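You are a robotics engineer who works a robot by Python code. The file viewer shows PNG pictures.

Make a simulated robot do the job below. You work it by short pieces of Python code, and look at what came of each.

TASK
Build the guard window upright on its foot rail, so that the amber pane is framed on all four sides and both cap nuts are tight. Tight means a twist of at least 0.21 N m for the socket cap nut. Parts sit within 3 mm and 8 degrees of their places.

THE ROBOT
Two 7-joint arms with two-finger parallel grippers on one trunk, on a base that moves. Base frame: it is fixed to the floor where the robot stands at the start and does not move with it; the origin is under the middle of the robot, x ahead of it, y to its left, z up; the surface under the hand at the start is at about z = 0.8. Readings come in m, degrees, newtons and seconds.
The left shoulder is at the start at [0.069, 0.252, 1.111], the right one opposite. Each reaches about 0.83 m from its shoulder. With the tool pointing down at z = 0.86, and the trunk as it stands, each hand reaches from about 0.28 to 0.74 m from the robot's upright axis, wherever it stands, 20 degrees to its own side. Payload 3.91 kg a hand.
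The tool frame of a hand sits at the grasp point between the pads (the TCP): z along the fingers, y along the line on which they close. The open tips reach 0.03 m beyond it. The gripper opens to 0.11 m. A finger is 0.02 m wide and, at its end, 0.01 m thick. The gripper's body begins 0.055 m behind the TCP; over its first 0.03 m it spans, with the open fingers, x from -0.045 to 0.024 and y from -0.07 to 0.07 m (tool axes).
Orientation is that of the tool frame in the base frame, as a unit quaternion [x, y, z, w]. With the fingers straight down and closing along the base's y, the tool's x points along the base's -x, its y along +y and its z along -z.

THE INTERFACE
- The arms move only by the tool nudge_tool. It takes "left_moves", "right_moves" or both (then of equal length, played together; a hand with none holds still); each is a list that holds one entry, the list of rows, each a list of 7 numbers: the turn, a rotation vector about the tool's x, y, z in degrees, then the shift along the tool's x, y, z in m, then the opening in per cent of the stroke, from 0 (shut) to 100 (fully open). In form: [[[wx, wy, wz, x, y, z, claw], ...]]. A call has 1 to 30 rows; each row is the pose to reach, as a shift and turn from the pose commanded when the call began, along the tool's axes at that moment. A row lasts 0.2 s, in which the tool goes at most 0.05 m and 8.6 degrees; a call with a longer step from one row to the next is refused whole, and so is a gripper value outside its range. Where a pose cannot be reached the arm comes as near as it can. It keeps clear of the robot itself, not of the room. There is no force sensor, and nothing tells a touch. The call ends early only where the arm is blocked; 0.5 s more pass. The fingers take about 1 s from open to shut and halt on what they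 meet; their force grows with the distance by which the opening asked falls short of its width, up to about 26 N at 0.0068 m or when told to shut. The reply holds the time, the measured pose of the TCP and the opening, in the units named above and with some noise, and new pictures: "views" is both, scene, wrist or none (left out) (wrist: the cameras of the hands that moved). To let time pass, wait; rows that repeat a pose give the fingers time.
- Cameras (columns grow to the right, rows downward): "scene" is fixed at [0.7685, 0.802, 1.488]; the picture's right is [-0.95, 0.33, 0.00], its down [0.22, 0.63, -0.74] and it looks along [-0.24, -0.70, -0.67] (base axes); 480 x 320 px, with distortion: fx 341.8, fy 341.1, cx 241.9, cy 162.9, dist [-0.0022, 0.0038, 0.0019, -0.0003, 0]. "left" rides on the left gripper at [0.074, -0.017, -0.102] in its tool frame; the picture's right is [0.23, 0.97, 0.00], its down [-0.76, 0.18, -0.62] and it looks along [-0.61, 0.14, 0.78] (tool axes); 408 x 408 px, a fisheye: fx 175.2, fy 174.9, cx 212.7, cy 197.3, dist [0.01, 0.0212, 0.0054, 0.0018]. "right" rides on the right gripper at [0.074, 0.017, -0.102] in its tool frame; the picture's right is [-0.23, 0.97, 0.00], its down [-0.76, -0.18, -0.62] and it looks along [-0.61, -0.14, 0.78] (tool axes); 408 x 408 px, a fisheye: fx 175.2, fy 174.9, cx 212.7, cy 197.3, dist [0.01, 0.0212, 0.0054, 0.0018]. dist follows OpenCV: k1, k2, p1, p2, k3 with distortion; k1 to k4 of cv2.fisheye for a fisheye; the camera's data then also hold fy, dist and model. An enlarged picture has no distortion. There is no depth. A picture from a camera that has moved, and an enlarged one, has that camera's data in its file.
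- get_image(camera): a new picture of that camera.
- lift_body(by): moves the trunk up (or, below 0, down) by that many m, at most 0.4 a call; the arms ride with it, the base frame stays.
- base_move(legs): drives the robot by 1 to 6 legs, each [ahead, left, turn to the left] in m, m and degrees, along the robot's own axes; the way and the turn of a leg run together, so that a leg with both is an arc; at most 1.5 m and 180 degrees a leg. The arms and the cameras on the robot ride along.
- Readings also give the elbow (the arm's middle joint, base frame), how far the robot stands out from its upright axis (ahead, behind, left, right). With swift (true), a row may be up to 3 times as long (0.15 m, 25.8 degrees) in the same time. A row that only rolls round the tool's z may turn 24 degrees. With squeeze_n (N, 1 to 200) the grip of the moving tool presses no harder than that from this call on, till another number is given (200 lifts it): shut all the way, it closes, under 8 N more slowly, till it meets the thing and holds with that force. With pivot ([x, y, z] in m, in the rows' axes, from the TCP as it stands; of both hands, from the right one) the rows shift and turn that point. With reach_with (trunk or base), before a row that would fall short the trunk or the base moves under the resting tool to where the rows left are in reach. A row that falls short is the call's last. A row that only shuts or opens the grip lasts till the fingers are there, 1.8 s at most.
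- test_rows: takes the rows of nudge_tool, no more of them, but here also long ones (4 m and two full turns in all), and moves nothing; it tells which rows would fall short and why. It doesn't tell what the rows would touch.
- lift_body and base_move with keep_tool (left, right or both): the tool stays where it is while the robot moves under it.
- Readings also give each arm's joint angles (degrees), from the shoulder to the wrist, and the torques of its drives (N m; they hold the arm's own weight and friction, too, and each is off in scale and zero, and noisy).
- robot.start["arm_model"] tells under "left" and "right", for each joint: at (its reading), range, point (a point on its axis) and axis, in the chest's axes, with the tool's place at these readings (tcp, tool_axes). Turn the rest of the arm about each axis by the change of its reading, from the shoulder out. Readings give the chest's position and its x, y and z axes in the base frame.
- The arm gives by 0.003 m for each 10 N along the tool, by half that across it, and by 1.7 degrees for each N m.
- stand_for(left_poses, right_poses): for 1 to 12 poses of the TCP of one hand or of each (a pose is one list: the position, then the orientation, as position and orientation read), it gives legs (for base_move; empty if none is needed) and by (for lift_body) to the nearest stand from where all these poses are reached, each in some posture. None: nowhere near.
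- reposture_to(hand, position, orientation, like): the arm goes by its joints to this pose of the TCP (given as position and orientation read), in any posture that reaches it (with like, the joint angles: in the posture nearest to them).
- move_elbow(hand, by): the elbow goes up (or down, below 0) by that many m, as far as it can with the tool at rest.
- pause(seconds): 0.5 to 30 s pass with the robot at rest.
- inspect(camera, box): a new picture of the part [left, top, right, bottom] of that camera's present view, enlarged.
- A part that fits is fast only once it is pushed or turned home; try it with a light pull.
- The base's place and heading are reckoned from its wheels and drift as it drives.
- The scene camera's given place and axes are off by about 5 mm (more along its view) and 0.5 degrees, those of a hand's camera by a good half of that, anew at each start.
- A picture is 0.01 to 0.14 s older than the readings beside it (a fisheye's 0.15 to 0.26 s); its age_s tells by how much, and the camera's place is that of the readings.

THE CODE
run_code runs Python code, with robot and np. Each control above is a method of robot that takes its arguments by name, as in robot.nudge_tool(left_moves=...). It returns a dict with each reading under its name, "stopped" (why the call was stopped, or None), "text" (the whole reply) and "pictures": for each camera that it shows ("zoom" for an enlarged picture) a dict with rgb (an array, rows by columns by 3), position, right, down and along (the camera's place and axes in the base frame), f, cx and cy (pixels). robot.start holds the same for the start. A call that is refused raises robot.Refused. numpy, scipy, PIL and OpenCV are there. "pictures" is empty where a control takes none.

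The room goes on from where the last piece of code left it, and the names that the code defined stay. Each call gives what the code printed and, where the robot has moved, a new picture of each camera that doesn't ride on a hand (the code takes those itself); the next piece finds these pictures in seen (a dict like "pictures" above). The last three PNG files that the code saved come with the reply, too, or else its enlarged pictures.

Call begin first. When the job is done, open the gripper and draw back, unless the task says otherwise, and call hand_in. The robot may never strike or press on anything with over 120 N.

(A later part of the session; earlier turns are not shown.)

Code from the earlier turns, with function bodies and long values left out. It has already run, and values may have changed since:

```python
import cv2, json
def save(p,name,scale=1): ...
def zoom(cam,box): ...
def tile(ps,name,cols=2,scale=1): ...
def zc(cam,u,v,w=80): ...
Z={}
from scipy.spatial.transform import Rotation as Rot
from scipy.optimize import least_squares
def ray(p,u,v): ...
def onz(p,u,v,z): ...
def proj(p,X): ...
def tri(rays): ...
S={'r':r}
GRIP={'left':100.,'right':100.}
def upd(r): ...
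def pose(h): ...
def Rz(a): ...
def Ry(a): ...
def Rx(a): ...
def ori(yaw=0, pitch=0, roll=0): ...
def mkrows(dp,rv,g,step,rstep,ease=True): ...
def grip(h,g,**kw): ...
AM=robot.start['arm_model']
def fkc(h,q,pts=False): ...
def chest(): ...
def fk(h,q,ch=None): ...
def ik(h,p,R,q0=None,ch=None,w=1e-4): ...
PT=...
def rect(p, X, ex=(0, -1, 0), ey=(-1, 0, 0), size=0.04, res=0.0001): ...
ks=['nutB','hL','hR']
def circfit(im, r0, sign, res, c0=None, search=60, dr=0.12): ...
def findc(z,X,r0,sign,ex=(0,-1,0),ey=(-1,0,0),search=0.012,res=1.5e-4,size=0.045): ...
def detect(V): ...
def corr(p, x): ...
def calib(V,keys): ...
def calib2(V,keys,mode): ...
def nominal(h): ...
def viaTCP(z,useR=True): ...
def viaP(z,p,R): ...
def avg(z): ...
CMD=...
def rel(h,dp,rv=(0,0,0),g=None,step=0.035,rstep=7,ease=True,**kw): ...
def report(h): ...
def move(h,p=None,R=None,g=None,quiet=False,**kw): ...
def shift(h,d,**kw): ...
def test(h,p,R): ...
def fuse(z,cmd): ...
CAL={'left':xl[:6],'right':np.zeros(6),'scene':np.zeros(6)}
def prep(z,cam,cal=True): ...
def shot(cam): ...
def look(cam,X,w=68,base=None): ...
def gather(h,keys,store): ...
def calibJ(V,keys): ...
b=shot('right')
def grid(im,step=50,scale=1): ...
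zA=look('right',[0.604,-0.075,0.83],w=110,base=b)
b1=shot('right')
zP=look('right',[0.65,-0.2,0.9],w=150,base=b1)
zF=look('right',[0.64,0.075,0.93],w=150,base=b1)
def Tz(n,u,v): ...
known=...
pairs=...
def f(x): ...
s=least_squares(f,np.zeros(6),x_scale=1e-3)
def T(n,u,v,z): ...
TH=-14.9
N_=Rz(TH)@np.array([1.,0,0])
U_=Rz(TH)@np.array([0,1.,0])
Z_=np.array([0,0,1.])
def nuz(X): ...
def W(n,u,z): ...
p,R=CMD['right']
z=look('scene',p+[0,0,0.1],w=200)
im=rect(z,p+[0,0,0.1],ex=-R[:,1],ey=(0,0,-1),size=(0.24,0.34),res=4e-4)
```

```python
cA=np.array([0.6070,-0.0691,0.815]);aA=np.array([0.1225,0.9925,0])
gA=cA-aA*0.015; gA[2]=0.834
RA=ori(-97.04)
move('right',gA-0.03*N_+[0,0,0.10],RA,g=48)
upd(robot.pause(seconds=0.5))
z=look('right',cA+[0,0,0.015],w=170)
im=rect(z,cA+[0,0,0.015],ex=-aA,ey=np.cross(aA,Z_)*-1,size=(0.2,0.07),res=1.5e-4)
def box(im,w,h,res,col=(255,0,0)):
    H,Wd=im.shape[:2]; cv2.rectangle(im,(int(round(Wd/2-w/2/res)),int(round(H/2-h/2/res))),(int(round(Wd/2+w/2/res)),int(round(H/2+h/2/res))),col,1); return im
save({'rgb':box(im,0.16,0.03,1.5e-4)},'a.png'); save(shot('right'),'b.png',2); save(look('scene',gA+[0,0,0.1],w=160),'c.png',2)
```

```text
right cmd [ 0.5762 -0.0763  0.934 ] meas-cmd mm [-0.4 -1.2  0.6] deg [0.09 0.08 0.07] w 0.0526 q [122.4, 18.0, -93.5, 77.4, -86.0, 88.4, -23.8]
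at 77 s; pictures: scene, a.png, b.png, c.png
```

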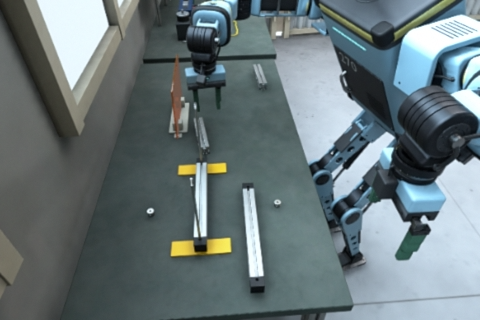

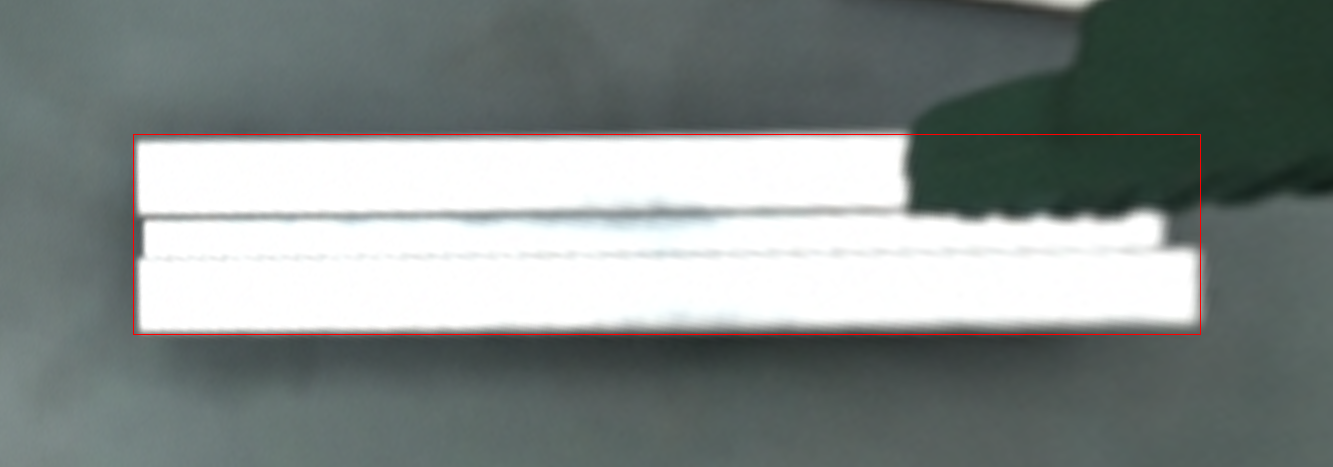

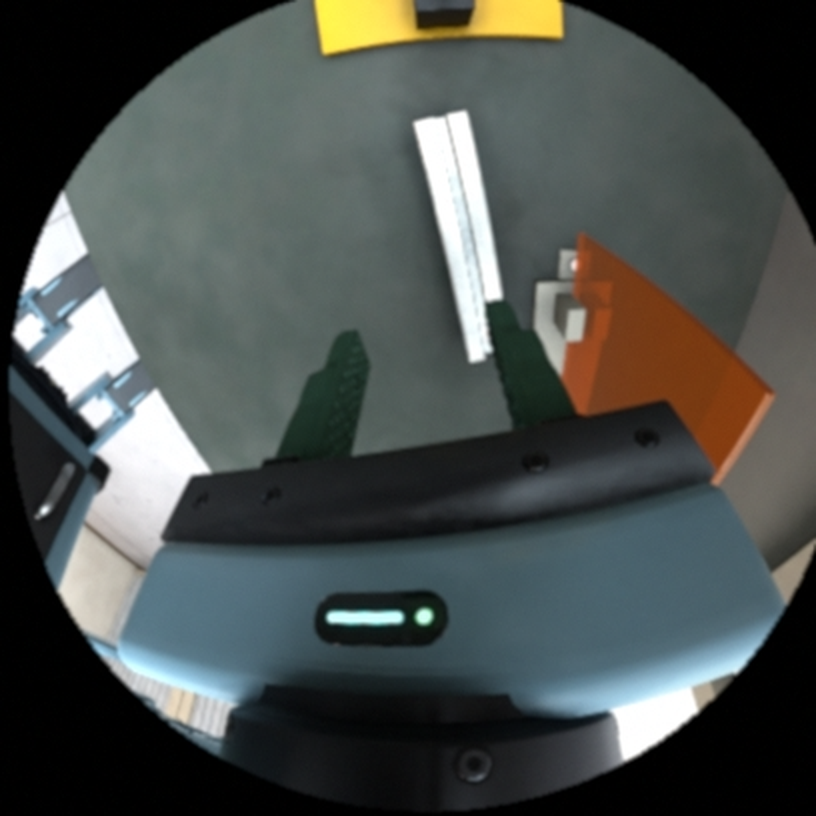

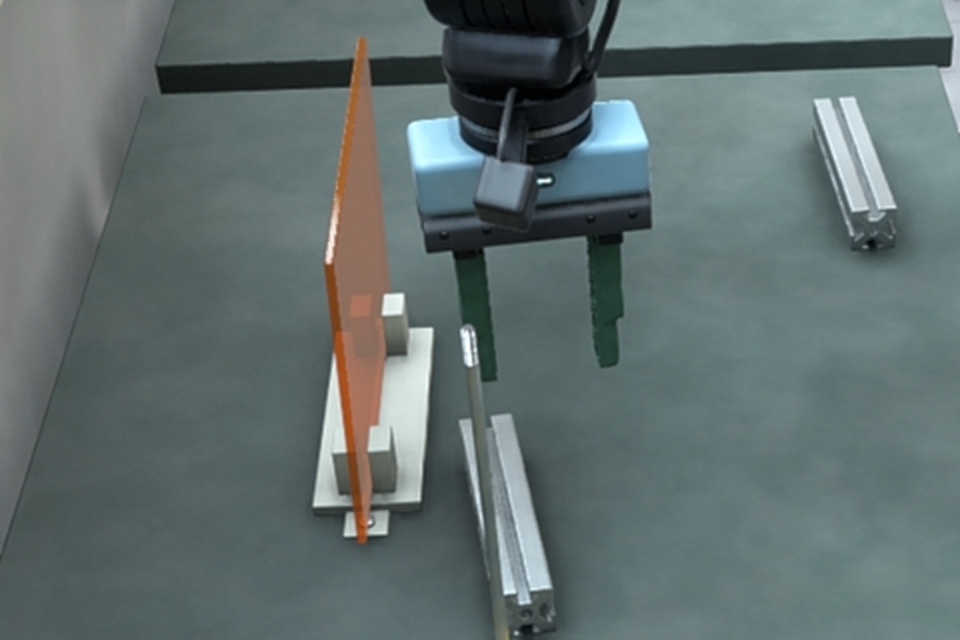

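```python
RA=ori(-96.6); gA=gA+0.0004*N_
move('right',gA-0.02*N_+[0,0,0.036],RA,step=0.02)
move('right',gA-0.007*N_+[0,0,0.034],RA,step=0.01)
move('right',gA-0.005*N_+[0,0,0.001],RA,step=0.01)
save(shot('right'),'b.png',2); save(look('scene',gA+[0,0,0.07],w=160),'c.png',2)
```

```text
right cmd [ 0.5862 -0.0789  0.87  ] meas-cmd mm [ 0.2 -0.9  0. ] deg [ 0.01  0.16 -0.05] w 0.0526 q [116.6, 16.7, -95.9, 73.6, -90.1, 83.2, -26.4]
right cmd [ 0.5988 -0.0823  0.868 ] meas-cmd mm [-1.  -0.   0.1] deg [-0.07  0.25 -0.05] w 0.0526 q [116.3, 15.6, -95.8, 69.7, -89.9, 83.2, -29.3]
right cmd [ 0.6007 -0.0828  0.835 ] meas-cmd mm [ 0.5 -0.4 -0.8] deg [ 0.01  0.16 -0.05] w 0.0526 q [114.3, 14.8, -98.3, 67.9, -90.4, 79.6, -30.0]
at 81 s; pictures: scene, b.png, c.png
```

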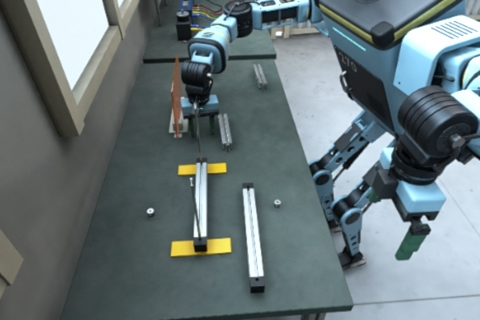

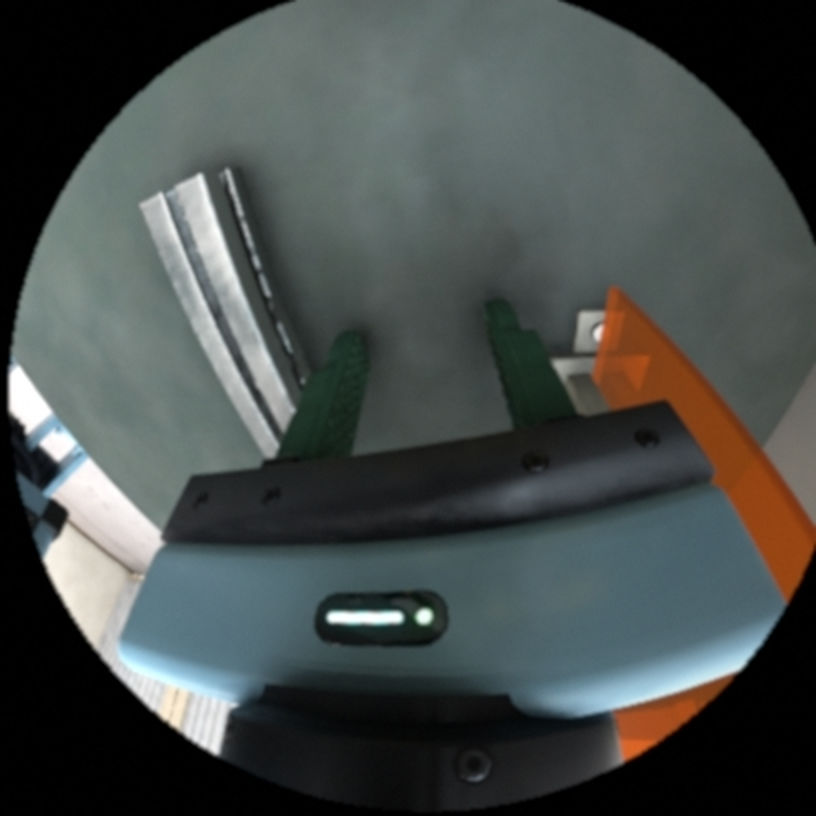

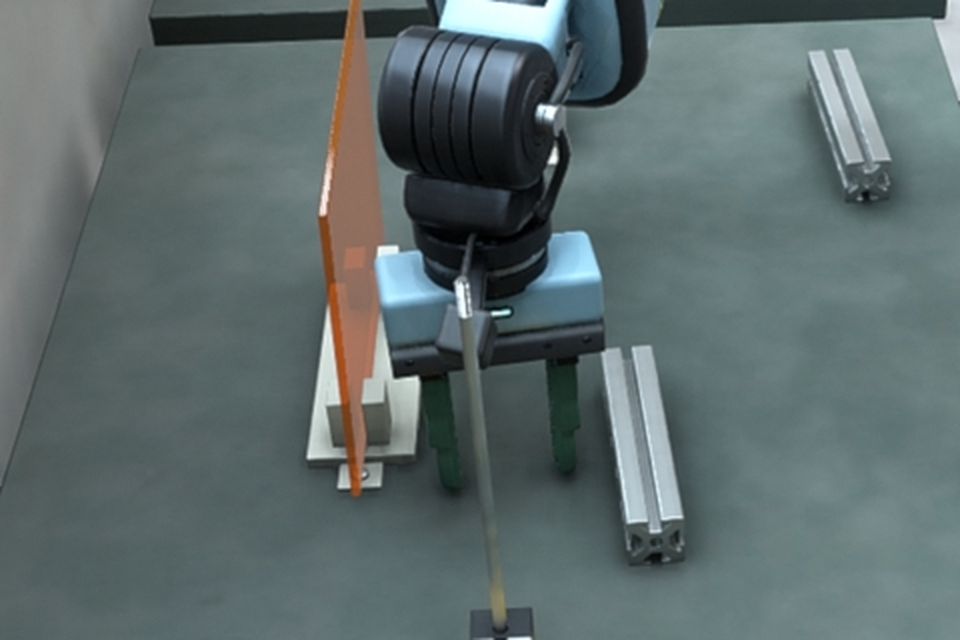

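```python
print(S['r']['text'])
move('right',gA-0.007*N_+[0,0,0.036],RA,step=0.01)
move('right',gA-0.06*N_+[0,0,0.10],RA,step=0.02)
upd(robot.pause(seconds=1.0))
c=cA-0.07*N_
z=look('right',c+[0,0,0.015],w=190)
im=rect(z,c+[0,0,0.015],size=(0.24,0.12),res=2e-4)
save({'rgb':im},'a.png'); print(c)
save(shot('right'),'b.png',2)
s0=robot.start['pictures']['scene']['rgb'];s1=shot('scene')['rgb']
tile([s0,s1],'c.png',2,1.7)
```

```text
t: 80.8
left_position: [0.4197, 0.5493, 1.0499]
left_orientation: [0.131, 0.991, -0.001, 0.002]
left_gripper_width: 0.1102
left_joint angles: [21.2, 107.9, 12.6, 94.9, 108.1, -92.7, -6.6]
left_joint torques: [9.29, 16.13, 7.51, -1.49, -0.04, 0.08, -0.01]
left_elbow: [0.1102, 0.5686, 1.2166]
right_position: [0.6012, -0.0832, 0.8342]
right_orientation: [0.747, 0.665, -0.001, -0.001]
right_gripper_width: 0.0526
right_joint angles: [114.3, 14.8, -98.3, 67.9, -90.4, 79.6, -30.0]
right_joint torques: [14.57, -0.12, 4.74, 0.39, -0.04, -0.29, 0.19]
right_elbow: [0.3968, -0.3083, 1.0813]
right joints allow a turn about the tool's z of: [200.0, -140.0]
trunk travel left (down, up): [-0.375, 0.139]
robot x, y, heading: [0.0029, 0.0006, -0.1]
stands out: [0.659, 0.299, 0.636, 0.381]
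chest position: [0.0504, 0.0, 1.1211]
chest axes: [[0.8756, 0.0, -0.4831], [0.0, 1.0, 0.0], [0.4831, 0.0, 0.8756]]
right cmd [ 0.5988 -0.0823  0.87  ] meas-cmd mm [ 0.  -0.9  0. ] deg [ 0.01  0.16 -0.05] w 0.0526 q [117.3, 15.5, -96.8, 69.8, -88.9, 82.7, -29.2]
right cmd [ 0.5476 -0.0687  0.934 ] meas-cmd mm [0.5 2.  1.4] deg [ 0.01  0.16 -0.05] w 0.0526 q [123.1, 19.3, -93.8, 84.7, -85.8, 87.9, -18.3]
[ 0.5394 -0.0511  0.815 ]
at 85 s; pictures: scene, a.png, b.png, c.png
```

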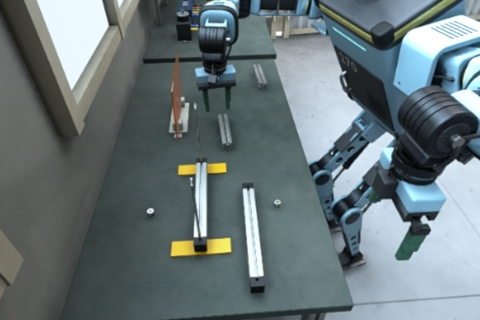

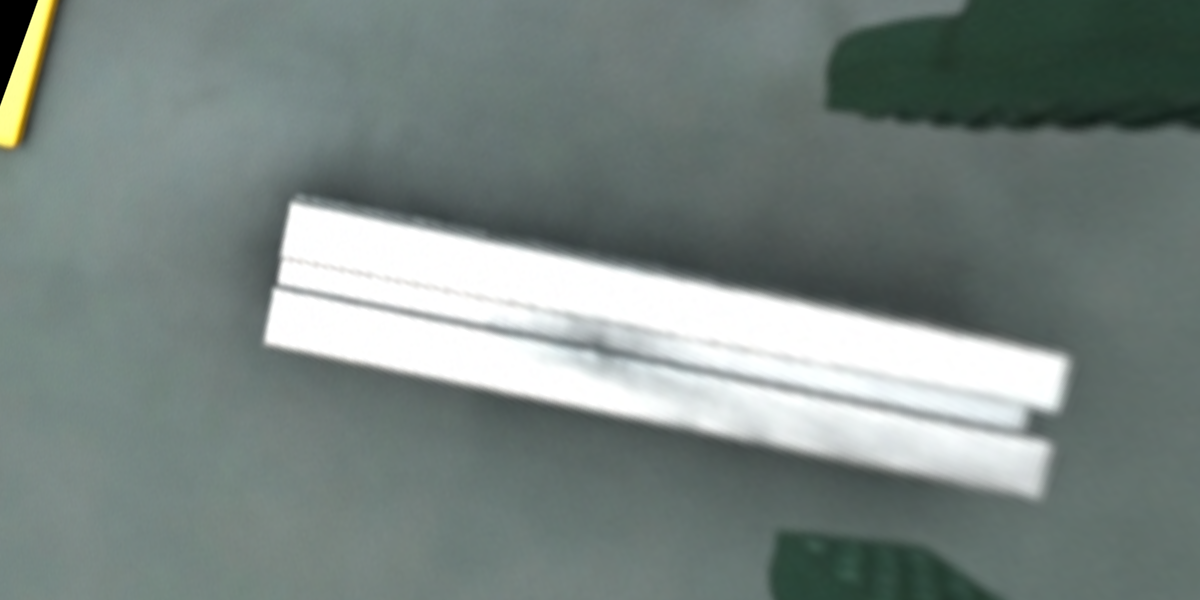

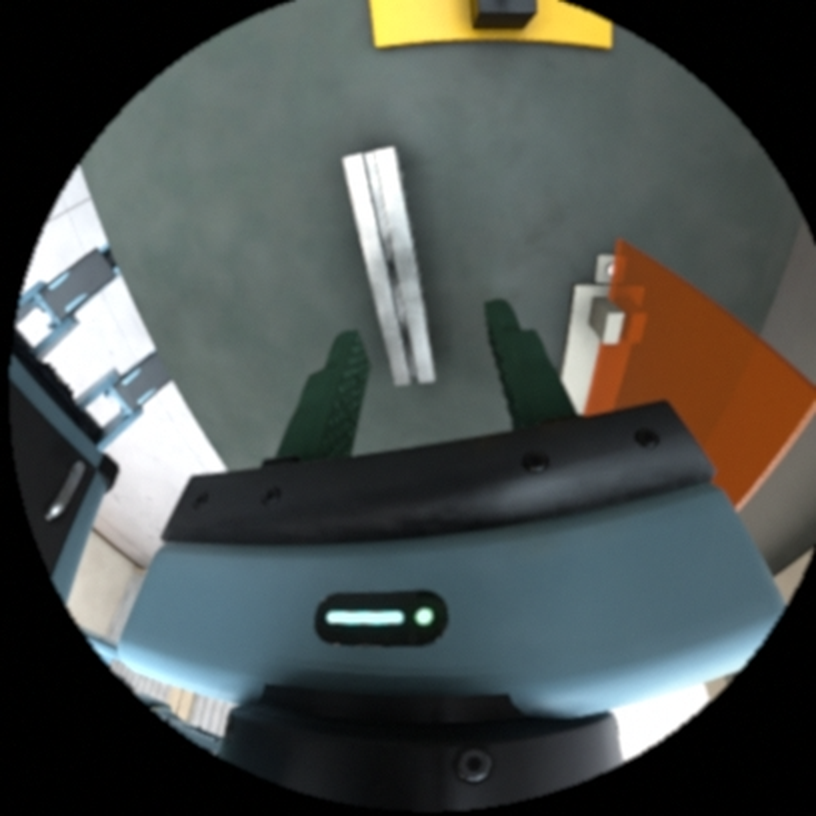

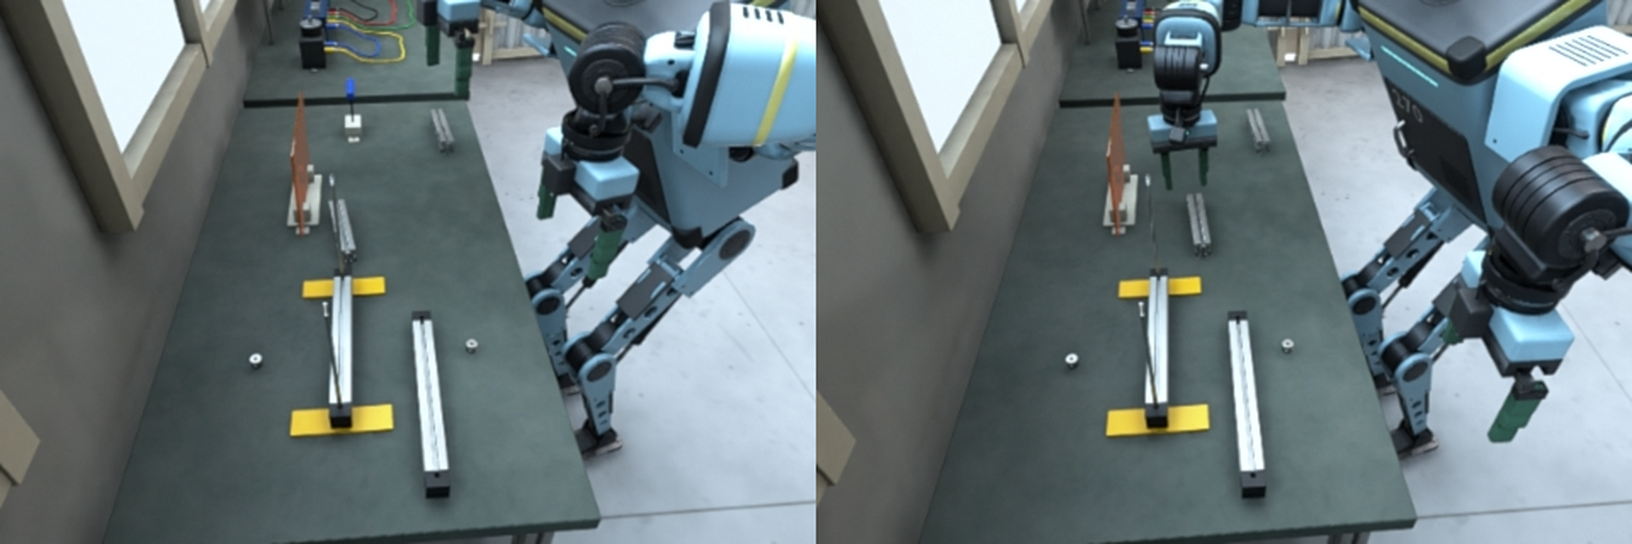

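```python
cA=np.array([0.5296,-0.0645,0.815]);aA=np.array([np.sin(np.radians(11.1)),np.cos(np.radians(11.1)),0])
gA=cA-aA*0.015; gA[2]=0.834; RA=ori(-101.1)
move('right',gA+[0,0,0.045],RA,g=55,step=0.02)
upd(robot.pause(seconds=0.5))
z=look('right',cA+[0,0,0.015],w=220)
im=rect(z,cA+[0,0,0.015],ex=-aA,ey=np.cross(aA,Z_)*-1,size=(0.2,0.07),res=1.5e-4)
save({'rgb':box(im,0.16,0.03,1.5e-4)},'a.png')
```

```text
right cmd [ 0.5267 -0.0792  0.879 ] meas-cmd mm [-1.5 -0.4 -0.4] deg [-0.15  0.18  0.07] w 0.0601 q [118.3, 22.7, -96.7, 91.4, -90.6, 83.2, -10.3]
at 87 s; pictures: scene, a.png
```

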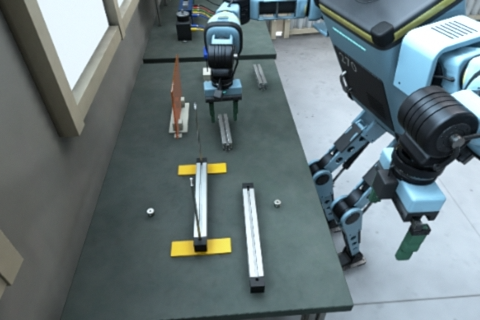

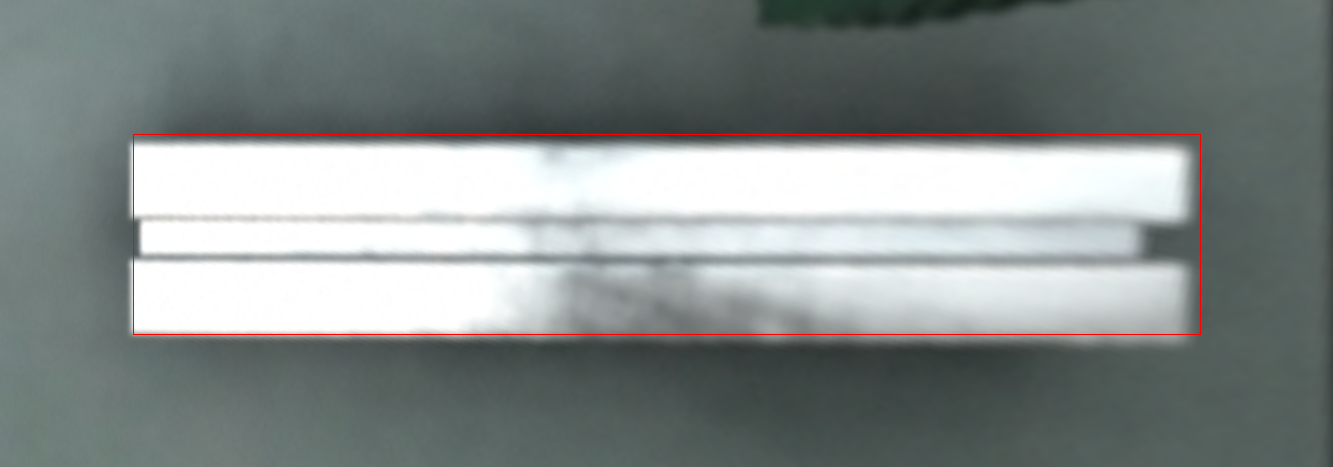

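```python
gA=gA-0.0008*N_; RA=ori(-101.3)
move('right',gA,RA,step=0.012)
pre=shot('right')
grip('right',0)
upd(robot.pause(seconds=0.5)); report('right')
move('right',gA+[0,0,0.05],RA,step=0.012)
post=shot('right')
tile([pre,post],'a.png',2,2); save(look('scene',gA+[0,0,0.06],w=120),'b.png',2)
```

```text
right cmd [ 0.5259 -0.079   0.834 ] meas-cmd mm [ 2.1 -0.1 -0.7] deg [-0.15  0.18 -0.31] w 0.0601 q [115.2, 21.7, -99.7, 89.4, -93.3, 79.0, -10.3]
right width 0.0301
right cmd [ 0.5259 -0.079   0.834 ] meas-cmd mm [ 2.1  0.  -0.7] deg [-0.07  0.09 -0.31] w 0.0301 q [115.2, 21.7, -99.7, 89.4, -93.4, 79.0, -10.2]
right cmd [ 0.5259 -0.079   0.884 ] meas-cmd mm [1.5 0.1 0.7] deg [-0.15  0.18 -0.31] w 0.0301 q [119.3, 22.4, -96.7, 91.2, -89.7, 83.5, -9.9]
at 92 s; pictures: scene, a.png, b.png
```

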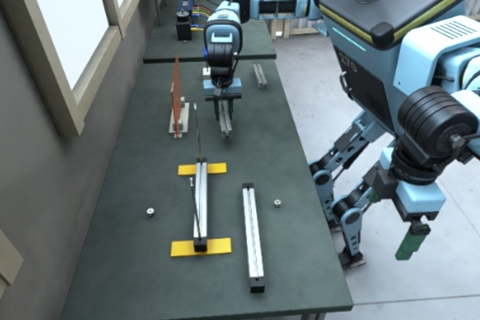

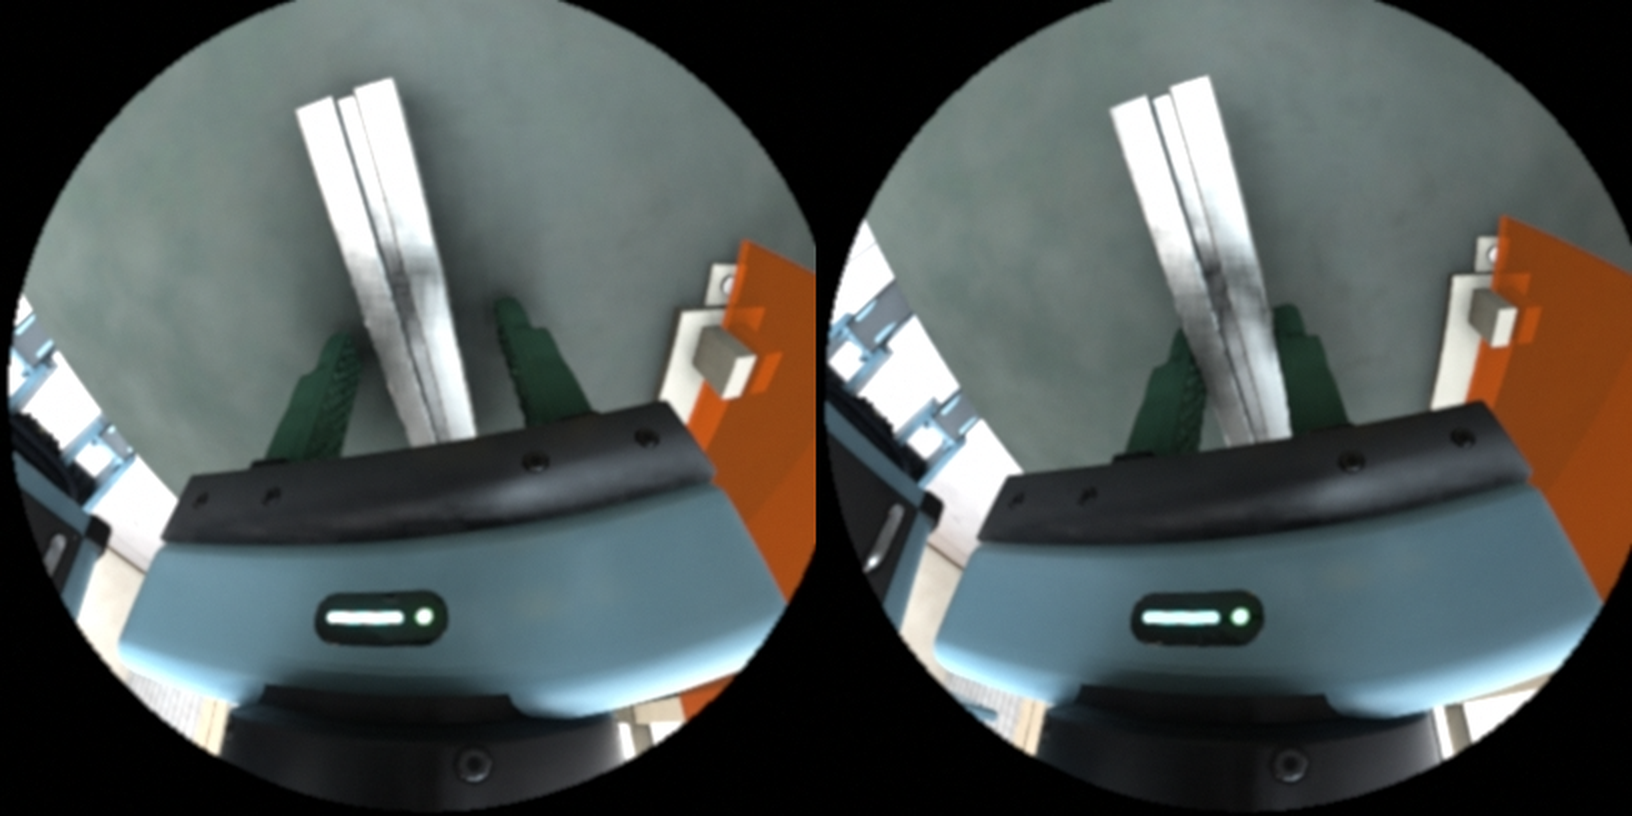

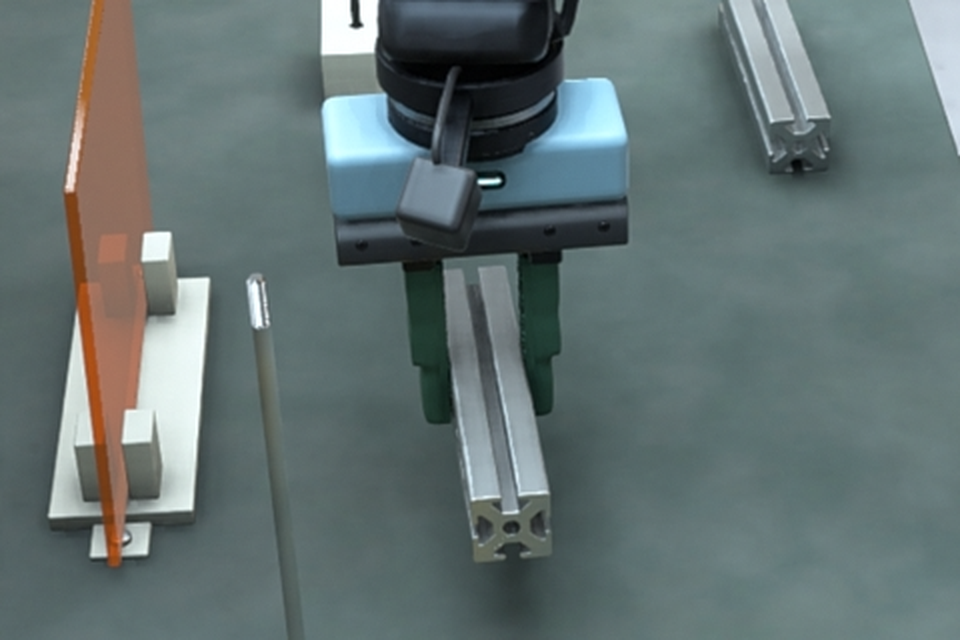

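```python
rodR=np.array([0.6416,0.0776,1.032]);rodL=np.array([0.7107,0.3375,1.032])
move('right',[0.50,-0.08,1.05],RA)
RH=ori(TH,90)
for z in(1.14,1.03,0.93):
    p=rodR-0.019*N_;p[2]=z
    print(z,test('right',p,RH)); print(ik('right',p,RH))
def pl(p,R): return [float(x) for x in np.r_[p,Rot.from_matrix(R).as_quat()]]
print(robot.stand_for(right_poses=[pl(np.r_[(rodR-0.019*N_)[:2],z],RH) for z in(1.14,0.93)])['text'])
```

```text
right cmd [ 0.5  -0.08  1.05] meas-cmd mm [-0.4 -0.1  1.1] deg [-0.15  0.18 -0.31] w 0.0301 q [133.8, 23.7, -87.3, 93.5, -75.7, 97.8, -7.4]
1.14 right hand would fall short: row 1 (row 1: the arm would meet the robot's body; short by 0.058 m and 30.0 degrees; another posture of the arm reaches the last pose; with reach_with the robot looks for a place from which the rows are in reach)
(array([ 150.5787,  -15.888 , -121.2732,   78.6493, -137.3322,   89.7988,  -62.9546]), np.float64(1.993417652418178e-07))
1.03 every row is in reach
(array([ 139.097 ,  -20.0182, -129.017 ,   76.9308, -142.6975,   92.3725,  -53.6643]), np.float64(1.2268500723636723e-07))
0.93 right hand would fall short: row 1 (row 1: the arm would meet the robot's body; short by 0.01 m and 5.0 degrees; another posture of the arm reaches the last pose; with reach_with the robot looks for a place from which the rows are in reach)
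(array([ 121.6453,  -20.4588, -130.3487,   68.6956, -155.8064,   95.034 ,  -53.0785]), np.float64(1.8926082381914847e-07))
legs: [[0.0, 0.075, 0.0]]
by: 0.0
at 94 s; pictures: scene
```

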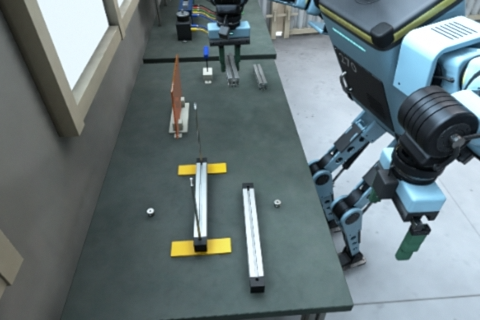

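```python
ODO={'R':np.eye(3),'t':np.zeros(3)}
def pose(h):
    r=S['r']; return ODO['R']@np.array(r[h+'_position'],float)+ODO['t'],ODO['R']@Rot.from_quat(r[h+'_orientation']).as_matrix()
def chest():
    r=S['r'];return ODO['R']@np.array(r['chest position'])+ODO['t'],ODO['R']@np.array(r['chest axes']).T
def xf(z,R,t):
    z=dict(z);z['position']=R@z['position']+t
    for k in('right','down','along'): z[k]=R@z[k]
    return z
def prep(z,cam,cal=True):
    z['cam']=cam
    if cam!='scene':
        z=xf(z,ODO['R'],ODO['t']); z['hand']=pose(cam); z=fuse(z,CMD[cam])
    return corr(z,CAL[cam]) if cal else z
def base(legs,**kw):
    b0=S['r']['robot x, y, heading']
    r=upd(robot.base_move(legs=legs,**kw)); b1=r['robot x, y, heading']; print(b0,'->',b1,'stands out',r['stands out'])
    r=upd(robot.pause(seconds=0.5)); b1=r['robot x, y, heading']
    for h in CMD:
        if kw.get('keep_tool') in(h,'both'): continue
        p,R=CMD[h]; p=ODO['R'].T@(p-ODO['t']);R=ODO['R'].T@R
        D=Rz(b1[2]-b0[2]); p=D@(p-[b0[0],b0[1],0])+[b1[0],b1[1],0]
        CMD[h]=(ODO['R']@p+ODO['t'],ODO['R']@D@R); report(h)
    return r
move('right',[0.42,-0.2,1.10],ori(-90))
move('left',[0.38,0.35,1.10],ori(0))
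r=base([[0,0,-14.8],[0.03,0.37,0]])
print(r['text'])
```

```text
right cmd [ 0.42 -0.2   1.1 ] meas-cmd mm [-0.9  0.5  0.4] deg [-0.08 -0.08  0.16] w 0.0301 q [138.8, 46.2, -81.6, 114.7, -67.3, 104.3, -17.7]
left cmd [0.38 0.35 1.1 ] meas-cmd mm [ 0.4 -2.4 -0.7] deg [ 0.   -0.34  0.11] w 0.1102 q [20.7, 124.3, 24.0, 120.6, 125.7, -83.7, 38.5]
[0.0029, 0.0006, -0.1] -> [0.1253, 0.3572, -15.4] stands out [0.476, 0.299, 0.602, 0.539]
left cmd [0.5812 0.5948 1.1   ] meas-cmd mm [ 2.8  0.9 -1.3] deg [-0.02 -0.11  0.13] w 0.1102 q [20.7, 124.2, 24.1, 120.5, 125.8, -83.7, 38.3]
right cmd [0.4747 0.0537 1.1   ] meas-cmd mm [2.9 2.5 0.3] deg [-0.09 -0.07  0.19] w 0.0301 q [138.8, 46.2, -81.6, 114.6, -67.3, 104.3, -17.7]
t: 103.2
left_position: [0.584, 0.5957, 1.0987]
left_orientation: [0.132, 0.991, 0.0, 0.001]
left_gripper_width: 0.1102
left_joint angles: [20.7, 124.2, 24.1, 120.5, 125.8, -83.7, 38.3]
left_joint torques: [8.58, 9.84, 5.84, -3.43, -0.02, 0.09, -0.02]
left_elbow: [0.3788, 0.8267, 1.3065]
right_position: [0.4776, 0.0562, 1.1003]
right_orientation: [0.794, 0.608, 0.0, 0.001]
right_gripper_width: 0.0301
right_joint angles: [138.8, 46.2, -81.6, 114.6, -67.3, 104.3, -17.7]
right_joint torques: [10.28, -1.96, 5.07, -2.62, 0.04, -0.22, 0.1]
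right_elbow: [0.2943, -0.1752, 1.2029]
trunk travel left (down, up): [-0.377, 0.137]
robot x, y, heading: [0.1253, 0.3573, -15.4]
stands out: [0.475, 0.299, 0.602, 0.539]
chest position: [0.1754, 0.3451, 1.1218]
chest axes: [[0.8458, -0.2292, -0.4817], [0.2615, 0.9652, 0.0], [0.465, -0.1259, 0.8763]]
at 103 s; pictures: scene
```

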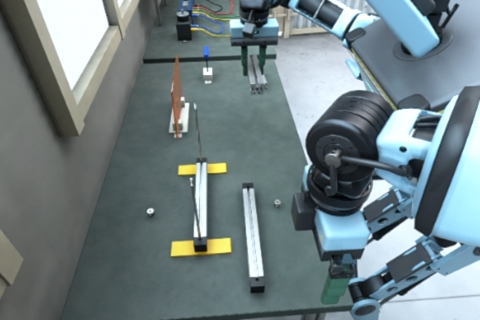

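```python
HIST={'left':[],'right':[]}
def report(h):
    p1,R1=pose(h);p,R=CMD[h];r=S['r']
    e=np.r_[p1-p,Rot.from_matrix(R1@R.T).as_rotvec()];HIST[h].append(e)
    print(h,'nuz',nuz(p),'meas-cmd mm',np.round(nuz(p1-p)*1000,1),'deg',np.round(np.degrees(nuz(e[3:])),2),'w',r[h+'_gripper_width'],'q',r[h+'_joint angles'])
def sync(h,n=6):
    e=np.mean(HIST[h][-n:],0); print('sync',h,e[:3]*1e3,np.degrees(e[3:]))
    CMD[h]=(CMD[h][0]+e[:3],Rot.from_rotvec(e[3:]).as_matrix()@CMD[h][1]); HIST[h]=[]; return e
def register(V,apply=True):
    c=W(0.55,0.37,0)
    def tr(x): R=Rz(x[0]); return R,c-R@c+np.array([x[1],x[2],0])*1e-3
    def f(x):
        R,t=tr(x);out=[]
        for z in V:
            o,d=ray(xf(z,R,t),*z['uv']); out+=list(np.cross(PT[z['key']]-o,d)*1e3)
        return np.array(out)
    s=least_squares(f,np.zeros(3),loss='soft_l1',f_scale=0.5); print('reg deg,mm',s.x,'res',np.round(np.linalg.norm(s.fun.reshape(-1,3),axis=1),2))
    if apply:
        R,t=tr(s.x); ODO['R']=R@ODO['R'];ODO['t']=R@ODO['t']+t
        for h in CMD: CMD[h]=(R@CMD[h][0]+t,R@CMD[h][1])
CMD['left']=(CMD['left'][0]+[0.0027,0.002,-0.0003],CMD['left'][1]);CMD['right']=(CMD['right'][0]+[0.0032,0.002,0],CMD['right'][1])
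V=[]
for p,R in [(W(0.44,0.50,0.97),ori(TH,10)),(W(0.44,0.44,0.93),ori(TH-30,5)),(W(0.44,0.54,0.93),ori(TH+10,10)),(W(0.45,0.40,0.95),ori(TH-10,15))]:
    move('left',p,R); gather('left',ks,V)
tile(detect(V),'a.png',6)
register(V,False)
```

```text
left nuz [0.44 0.5  0.97] meas-cmd mm [ 1.4 -1.5 -1.8] deg [-0.28 -0.33  0.11] w 0.1102 q [-31.5, 146.8, 65.7, 127.4, 95.4, -69.7, 90.2]
left nuz [0.44 0.44 0.93] meas-cmd mm [ 1.8 34.  23.8] deg [-0.8  -2.87 17.31] w 0.1102 q [-54.6, 146.7, 88.2, 124.3, 87.8, -87.1, 78.7]
left nuz [0.44 0.54 0.93] meas-cmd mm [-28.1  29.9  20.7] deg [-0.69 -2.92 17.12] w 0.1102 q [-49.0, 130.8, 81.4, 138.2, 84.0, -88.5, 116.4]
left nuz [0.45 0.4  0.95] meas-cmd mm [-6.8 86.9 15. ] deg [-1.36 -1.05 24.95] w 0.1102 q [-50.3, 146.8, 86.2, 128.6, 82.9, -90.4, 110.7]
reg deg,mm [ 0.0751  0.9333 -3.4396] res [0.87 0.52 0.79 0.37 0.89 0.18 0.75 0.05 0.26 0.2 ]
at 114 s; pictures: scene, a.png
```

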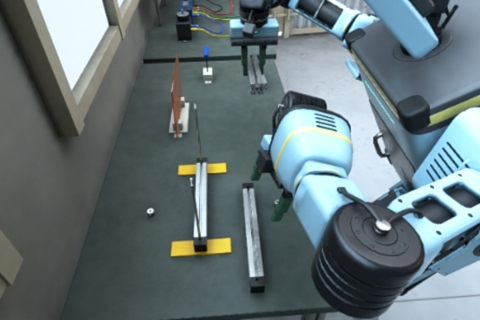

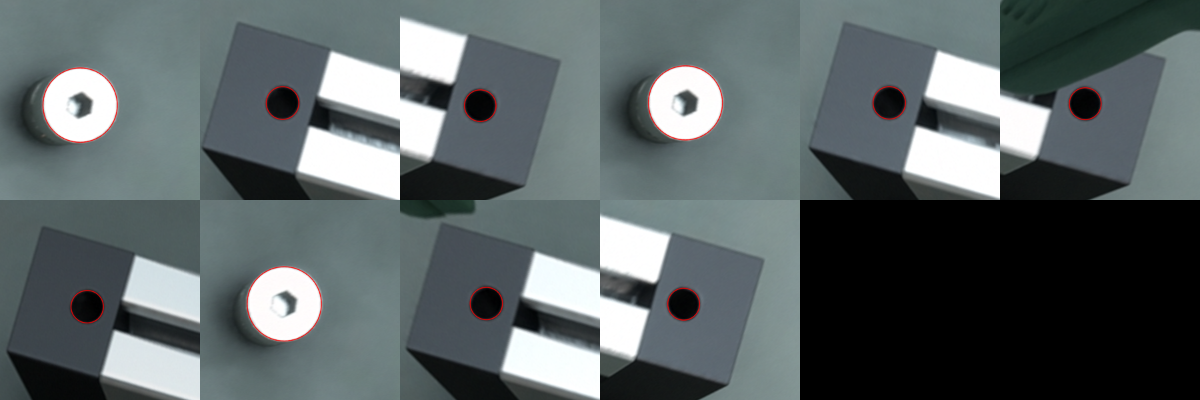

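```python
register(V,True)
CMD['left']=pose('left');HIST['left']=[]
def rel(h,dp,rv=(0,0,0),g=None,step=0.035,rstep=7,ease=True,chk=True,tol=0.007,**kw):
    dp=np.array(dp,float);rv=np.array(rv,float)
    if g is not None: GRIP[h]=float(g)
    s=mkrows(dp,rv,g,step,rstep,ease)
    Rc=np.eye(3);pc=np.zeros(3);p0,R0=CMD[h]
    for i in range(0,len(s),30):
        rows=[]
        for t in s[i:i+30]:
            Rt=Rot.from_rotvec(rv*t,degrees=True).as_matrix();pt=dp*t
            rows.append([float(x) for x in np.r_[Rot.from_matrix(Rc.T@Rt).as_rotvec(degrees=True),Rc.T@(pt-pc),GRIP[h]]])
        if chk:
            t=robot.test_rows(**{h+'_moves':[rows]})['text']
            if 'every row' not in t: raise RuntimeError('not moved: '+t)
        r=upd(robot.nudge_tool(**{h+'_moves':[rows]},**kw))
        Rc,pc=Rt,pt
        CMD[h]=(p0+R0@pc,R0@Rc)
        extra=[l for l in r['text'].split('\n') if any(w in l for w in('short','block','stopp'))]
        if r.get('stopped') or extra:
            print(r['text']); CMD[h]=pose(h); raise RuntimeError('stopped or short')
        if np.linalg.norm(pose(h)[0]-CMD[h][0])>tol:
            print(r['text']); report(h); raise RuntimeError('far from command')
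    return r
move('left',W(0.42,0.66,1.05),ori(TH,10))
r=upd(robot.move_elbow(hand='left',by=-0.15));print(r['text'])
```

```text
reg deg,mm [ 0.0751  0.9333 -3.4396] res [0.87 0.52 0.79 0.37 0.89 0.18 0.75 0.05 0.26 0.2 ]
left nuz [0.42 0.66 1.05] meas-cmd mm [1.7 0.7 1.5] deg [-0.2   0.02  0.08] w 0.1102 q [-34.6, 111.8, 87.8, 131.8, 103.1, -95.4, 64.5]
t: 117.8
left_position: [0.5773, 0.5334, 1.052]
left_orientation: [0.133, 0.987, -0.013, 0.086]
left_gripper_width: 0.1102
left_joint angles: [-62.9, 115.2, 121.6, 131.5, 99.8, -108.5, 66.6]
left_joint torques: [11.91, 0.17, 5.69, -1.31, -0.18, 0.15, 0.0]
left_elbow: [0.4923, 0.8185, 1.1118]
left hand out of reach, approached as far as the arm can: row 1
right_position: [0.4785, 0.057, 1.1006]
right_orientation: [0.794, 0.608, 0.0, 0.001]
right_gripper_width: 0.0301
right_joint angles: [141.0, 45.9, -81.6, 114.0, -66.1, 105.0, -17.7]
right_joint torques: [10.39, -1.85, 4.79, -2.96, 0.09, -0.24, 0.14]
right_elbow: [0.2954, -0.1768, 1.2021]
trunk travel left (down, up): [-0.373, 0.142]
robot x, y, heading: [0.1253, 0.3573, -15.4]
stands out: [0.476, 0.302, 0.615, 0.538]
chest position: [0.1765, 0.3435, 1.1139]
chest axes: [[0.8397, -0.2274, -0.4932], [0.2615, 0.9652, 0.0001], [0.476, -0.129, 0.8699]]
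at 118 s; pictures: scene
```

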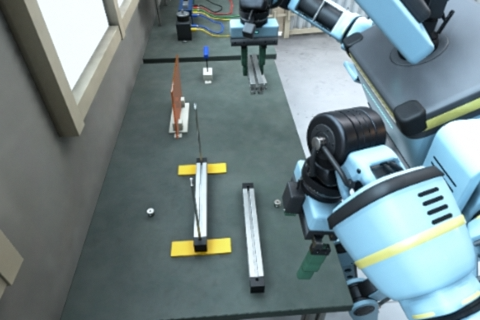

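```python
def repost(h,p,R,like=None):
    po=ODO['R'].T@(np.array(p)-ODO['t']);Ro=ODO['R'].T@R
    kw={} if like is None else dict(like=[float(x) for x in like])
    r=upd(robot.reposture_to(hand=h,position=[float(x) for x in po],orientation=[float(x) for x in Rot.from_matrix(Ro).as_quat()],**kw))
    CMD[h]=(np.array(p,float),R);HIST[h]=[];report(h);return r
CMD['left']=pose('left')
pL=W(0.40,0.74,1.16)
q,e=ik('left',pL,ori(TH,10),q0=[130,45,-80,114,-70,100,-90]);print(q,e)
move('left',W(0.42,0.70,1.13),ori(TH,5))
r=repost('left',pL,ori(TH,10),q);print(r['text'])
```

```text
[ 159.8125   73.9253  -87.334   119.0212  -65.9076  112.9999 -129.552 ] 1.252229190683214e-07
left nuz [0.42 0.7  1.13] meas-cmd mm [ 0.7 -2.3 -1. ] deg [ 0.09 -0.07  0.03] w 0.1102 q [-37.5, 113.2, 104.7, 119.1, 112.8, -113.1, 58.1]
left nuz [0.4  0.74 1.16] meas-cmd mm [0.3 0.8 0.3] deg [-0.08  0.04 -0.02] w 0.1102 q [156.6, 73.4, -82.9, 118.4, -65.9, 114.4, -129.0]
t: 127.0
left_position: [0.5769, 0.6165, 1.1603]
left_orientation: [0.13, 0.988, -0.012, 0.086]
left_gripper_width: 0.1102
left_joint angles: [156.6, 73.4, -82.9, 118.4, -65.9, 114.4, -129.0]
left_joint torques: [8.42, -6.67, 5.54, -1.86, -0.24, -0.09, 0.02]
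left_elbow: [0.4317, 0.8532, 1.1776]
right_position: [0.4782, 0.0572, 1.1009]
right_orientation: [0.794, 0.608, 0.0, 0.001]
right_gripper_width: 0.0301
right_joint angles: [141.1, 45.8, -81.0, 113.8, -65.9, 105.4, -17.6]
right_joint torques: [9.9, -2.27, 5.02, -2.41, -0.04, -0.31, 0.16]
right_elbow: [0.2967, -0.1736, 1.1974]
trunk travel left (down, up): [-0.367, 0.147]
robot x, y, heading: [0.1253, 0.3573, -15.4]
stands out: [0.475, 0.303, 0.632, 0.538]
chest position: [0.1753, 0.3433, 1.1106]
chest axes: [[0.8382, -0.227, -0.4959], [0.2615, 0.9652, 0.0001], [0.4786, -0.1297, 0.8684]]
at 127 s; pictures: scene
```

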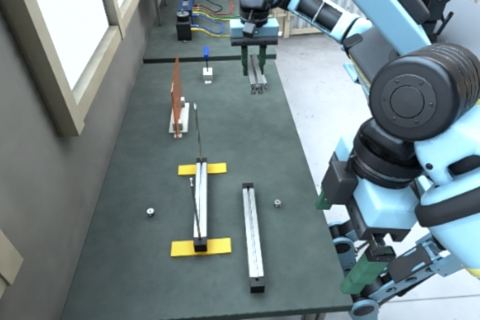

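```python
print(nuz(rodR),nuz(rodL))
move('right',W(0.48,0.16,1.16),ori(-70,20))
move('right',W(0.54,0.20,1.17),ori(-35,60))
p=rodR-0.019*N_;p[2]=1.17
move('right',p,RH)
for z in(1.03,0.93):
    print(z,test('right',np.r_[p[:2],z],RH))
upd(robot.pause(seconds=0.5))
save(shot('right'),'a.png',2); save(look('scene',rodR+[0,0,0.08],w=150),'b.png',2)
```

```text
[0.6001 0.24   1.032 ] [0.6    0.5089 1.032 ]
right nuz [0.48 0.16 1.16] meas-cmd mm [ 0.3  0.5 -0.2] deg [-0.19 -0.01  0.16] w 0.0301 q [152.7, 38.4, -88.2, 107.9, -75.0, 114.3, -57.2]
right nuz [0.54 0.2  1.17] meas-cmd mm [-1.4  0.   1.9] deg [-0.27 -0.2   0.4 ] w 0.0301 q [154.0, 35.7, -95.1, 124.1, -117.2, 102.4, -79.9]
right nuz [0.5811 0.24   1.17  ] meas-cmd mm [-1.2  1.1  1.7] deg [0.08 0.01 0.1 ] w 0.0301 q [148.7, 37.8, -107.1, 131.1, -162.0, 87.3, -76.5]
1.03 right hand would fall short: row 1 (row 1: joint 3, 5 at its end (1 is at the shoulder); short by 0.035 m and 0.0 degrees; another posture of the arm reaches the last pose; with reach_with the robot looks for a place from which the rows are in reach)
0.93 right hand would fall short: row 1 (row 1: joint 3, 5 at its end (1 is at the shoulder); short by 0.133 m and 0.0 degrees; another posture of the arm reaches the last pose; with reach_with the robot looks for a place from which the rows are in reach)
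at 134 s; pictures: scene, a.png, b.png
```

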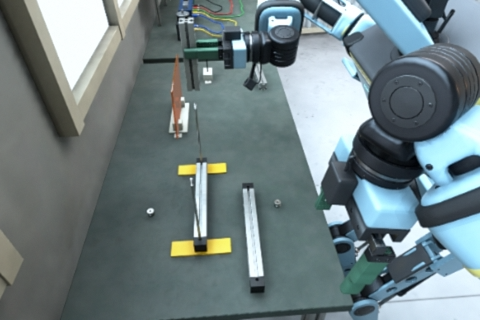

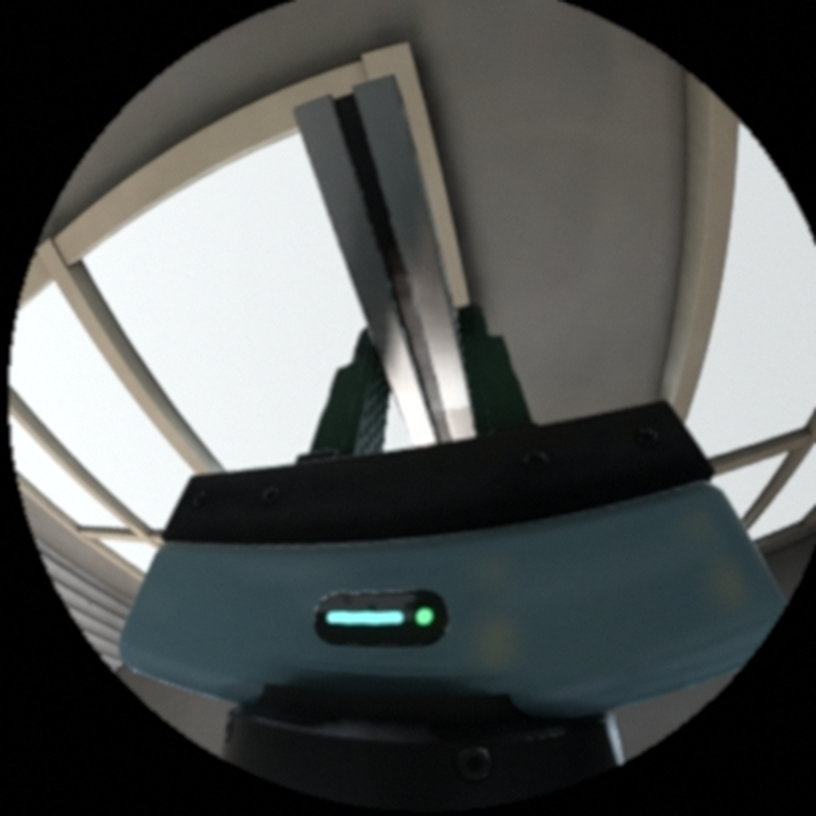

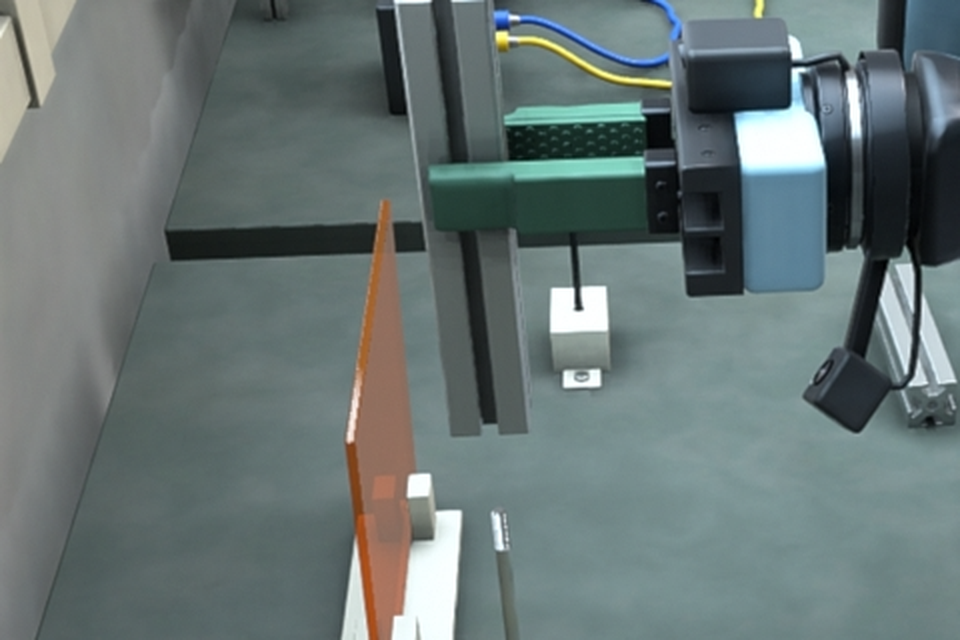

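```python
def margin(h,q):
    rg=np.array(AM[h]['range']);return np.min(np.minimum(q-rg[:,0],rg[:,1]-q))
def ikm(h,p,R,q0,ch=None):
    # IK that prefers the middle of the ranges
    c,C=ch or chest();pl_=C.T@(np.array(p)-c);Rl=C.T@R
    rg=np.array(AM[h]['range']);mid=rg.mean(1);half=(rg[:,1]-rg[:,0])/2
    def f(q):
        a,B=fkc(h,q);return np.r_[a-pl_,0.2*Rot.from_matrix(B@Rl.T).as_rotvec(),2e-3*((q-mid)/half)**4]
    s=least_squares(f,np.clip(q0,rg[:,0]+1,rg[:,1]-1),bounds=(rg[:,0],rg[:,1]),max_nfev=80)
    return s.x,np.linalg.norm(s.fun[:6])
for q0 in([148,38,-107,131,18,-87,103],[60,40,0,130,0,-40,0],[60,40,-30,130,-60,60,0]):
    q=np.array(q0,float)
    for z in(1.25,1.14,1.03,0.93):
        q,e=ikm('right',np.r_[p[:2],z],RH,q);print(z,np.round(q),round(e,4),'elbow',nuz(fk('right',q)[2][3]))
```

```text
1.25 [131.  37. -74. 126.  21. -92.  77.] 0.0 elbow [ 0.3743 -0.0577  1.1698]
1.14 [ 99.  34. -61. 132.  -3. -93.  66.] 0.0 elbow [ 0.377  -0.0428  1.0169]
1.03 [ 64.  25. -46. 131. -26. -77.  53.] 0.0 elbow [ 0.2945 -0.0009  0.8629]
0.93 [ 48.  23. -44. 123. -40. -61.  59.] 0.0 elbow [0.2202 0.0105 0.8141]
1.25 [129.  37. -71. 126.  20. -93.  75.] 0.0 elbow [ 0.3783 -0.055   1.1597]
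1.14 [ 98.  34. -60. 132.  -3. -93.  65.] 0.0 elbow [ 0.3768 -0.0411  1.0132]
1.03 [ 64.  25. -46. 131. -26. -77.  52.] 0.0 elbow [0.2933 0.0008 0.8611]
0.93 [ 48.  23. -44. 123. -40. -60.  59.] 0.0 elbow [0.2195 0.0114 0.8135]
1.25 [106.  25. -46. 126.   7. -99.  52.] 0.0 elbow [0.4074 0.0005 1.0558]
1.14 [ 79.  19. -40. 132. -13. -90.  42.] 0.0 elbow [0.3593 0.0307 0.9154]
1.03 [ 57.  17. -37. 131. -27. -71.  42.] 0.0 elbow [0.2681 0.0417 0.8279]
0.93 [ 46.  21. -41. 123. -40. -58.  56.] 0.0 elbow [0.2109 0.0219 0.8064]
at 134 s; pictures: none, as the robot has not moved
```

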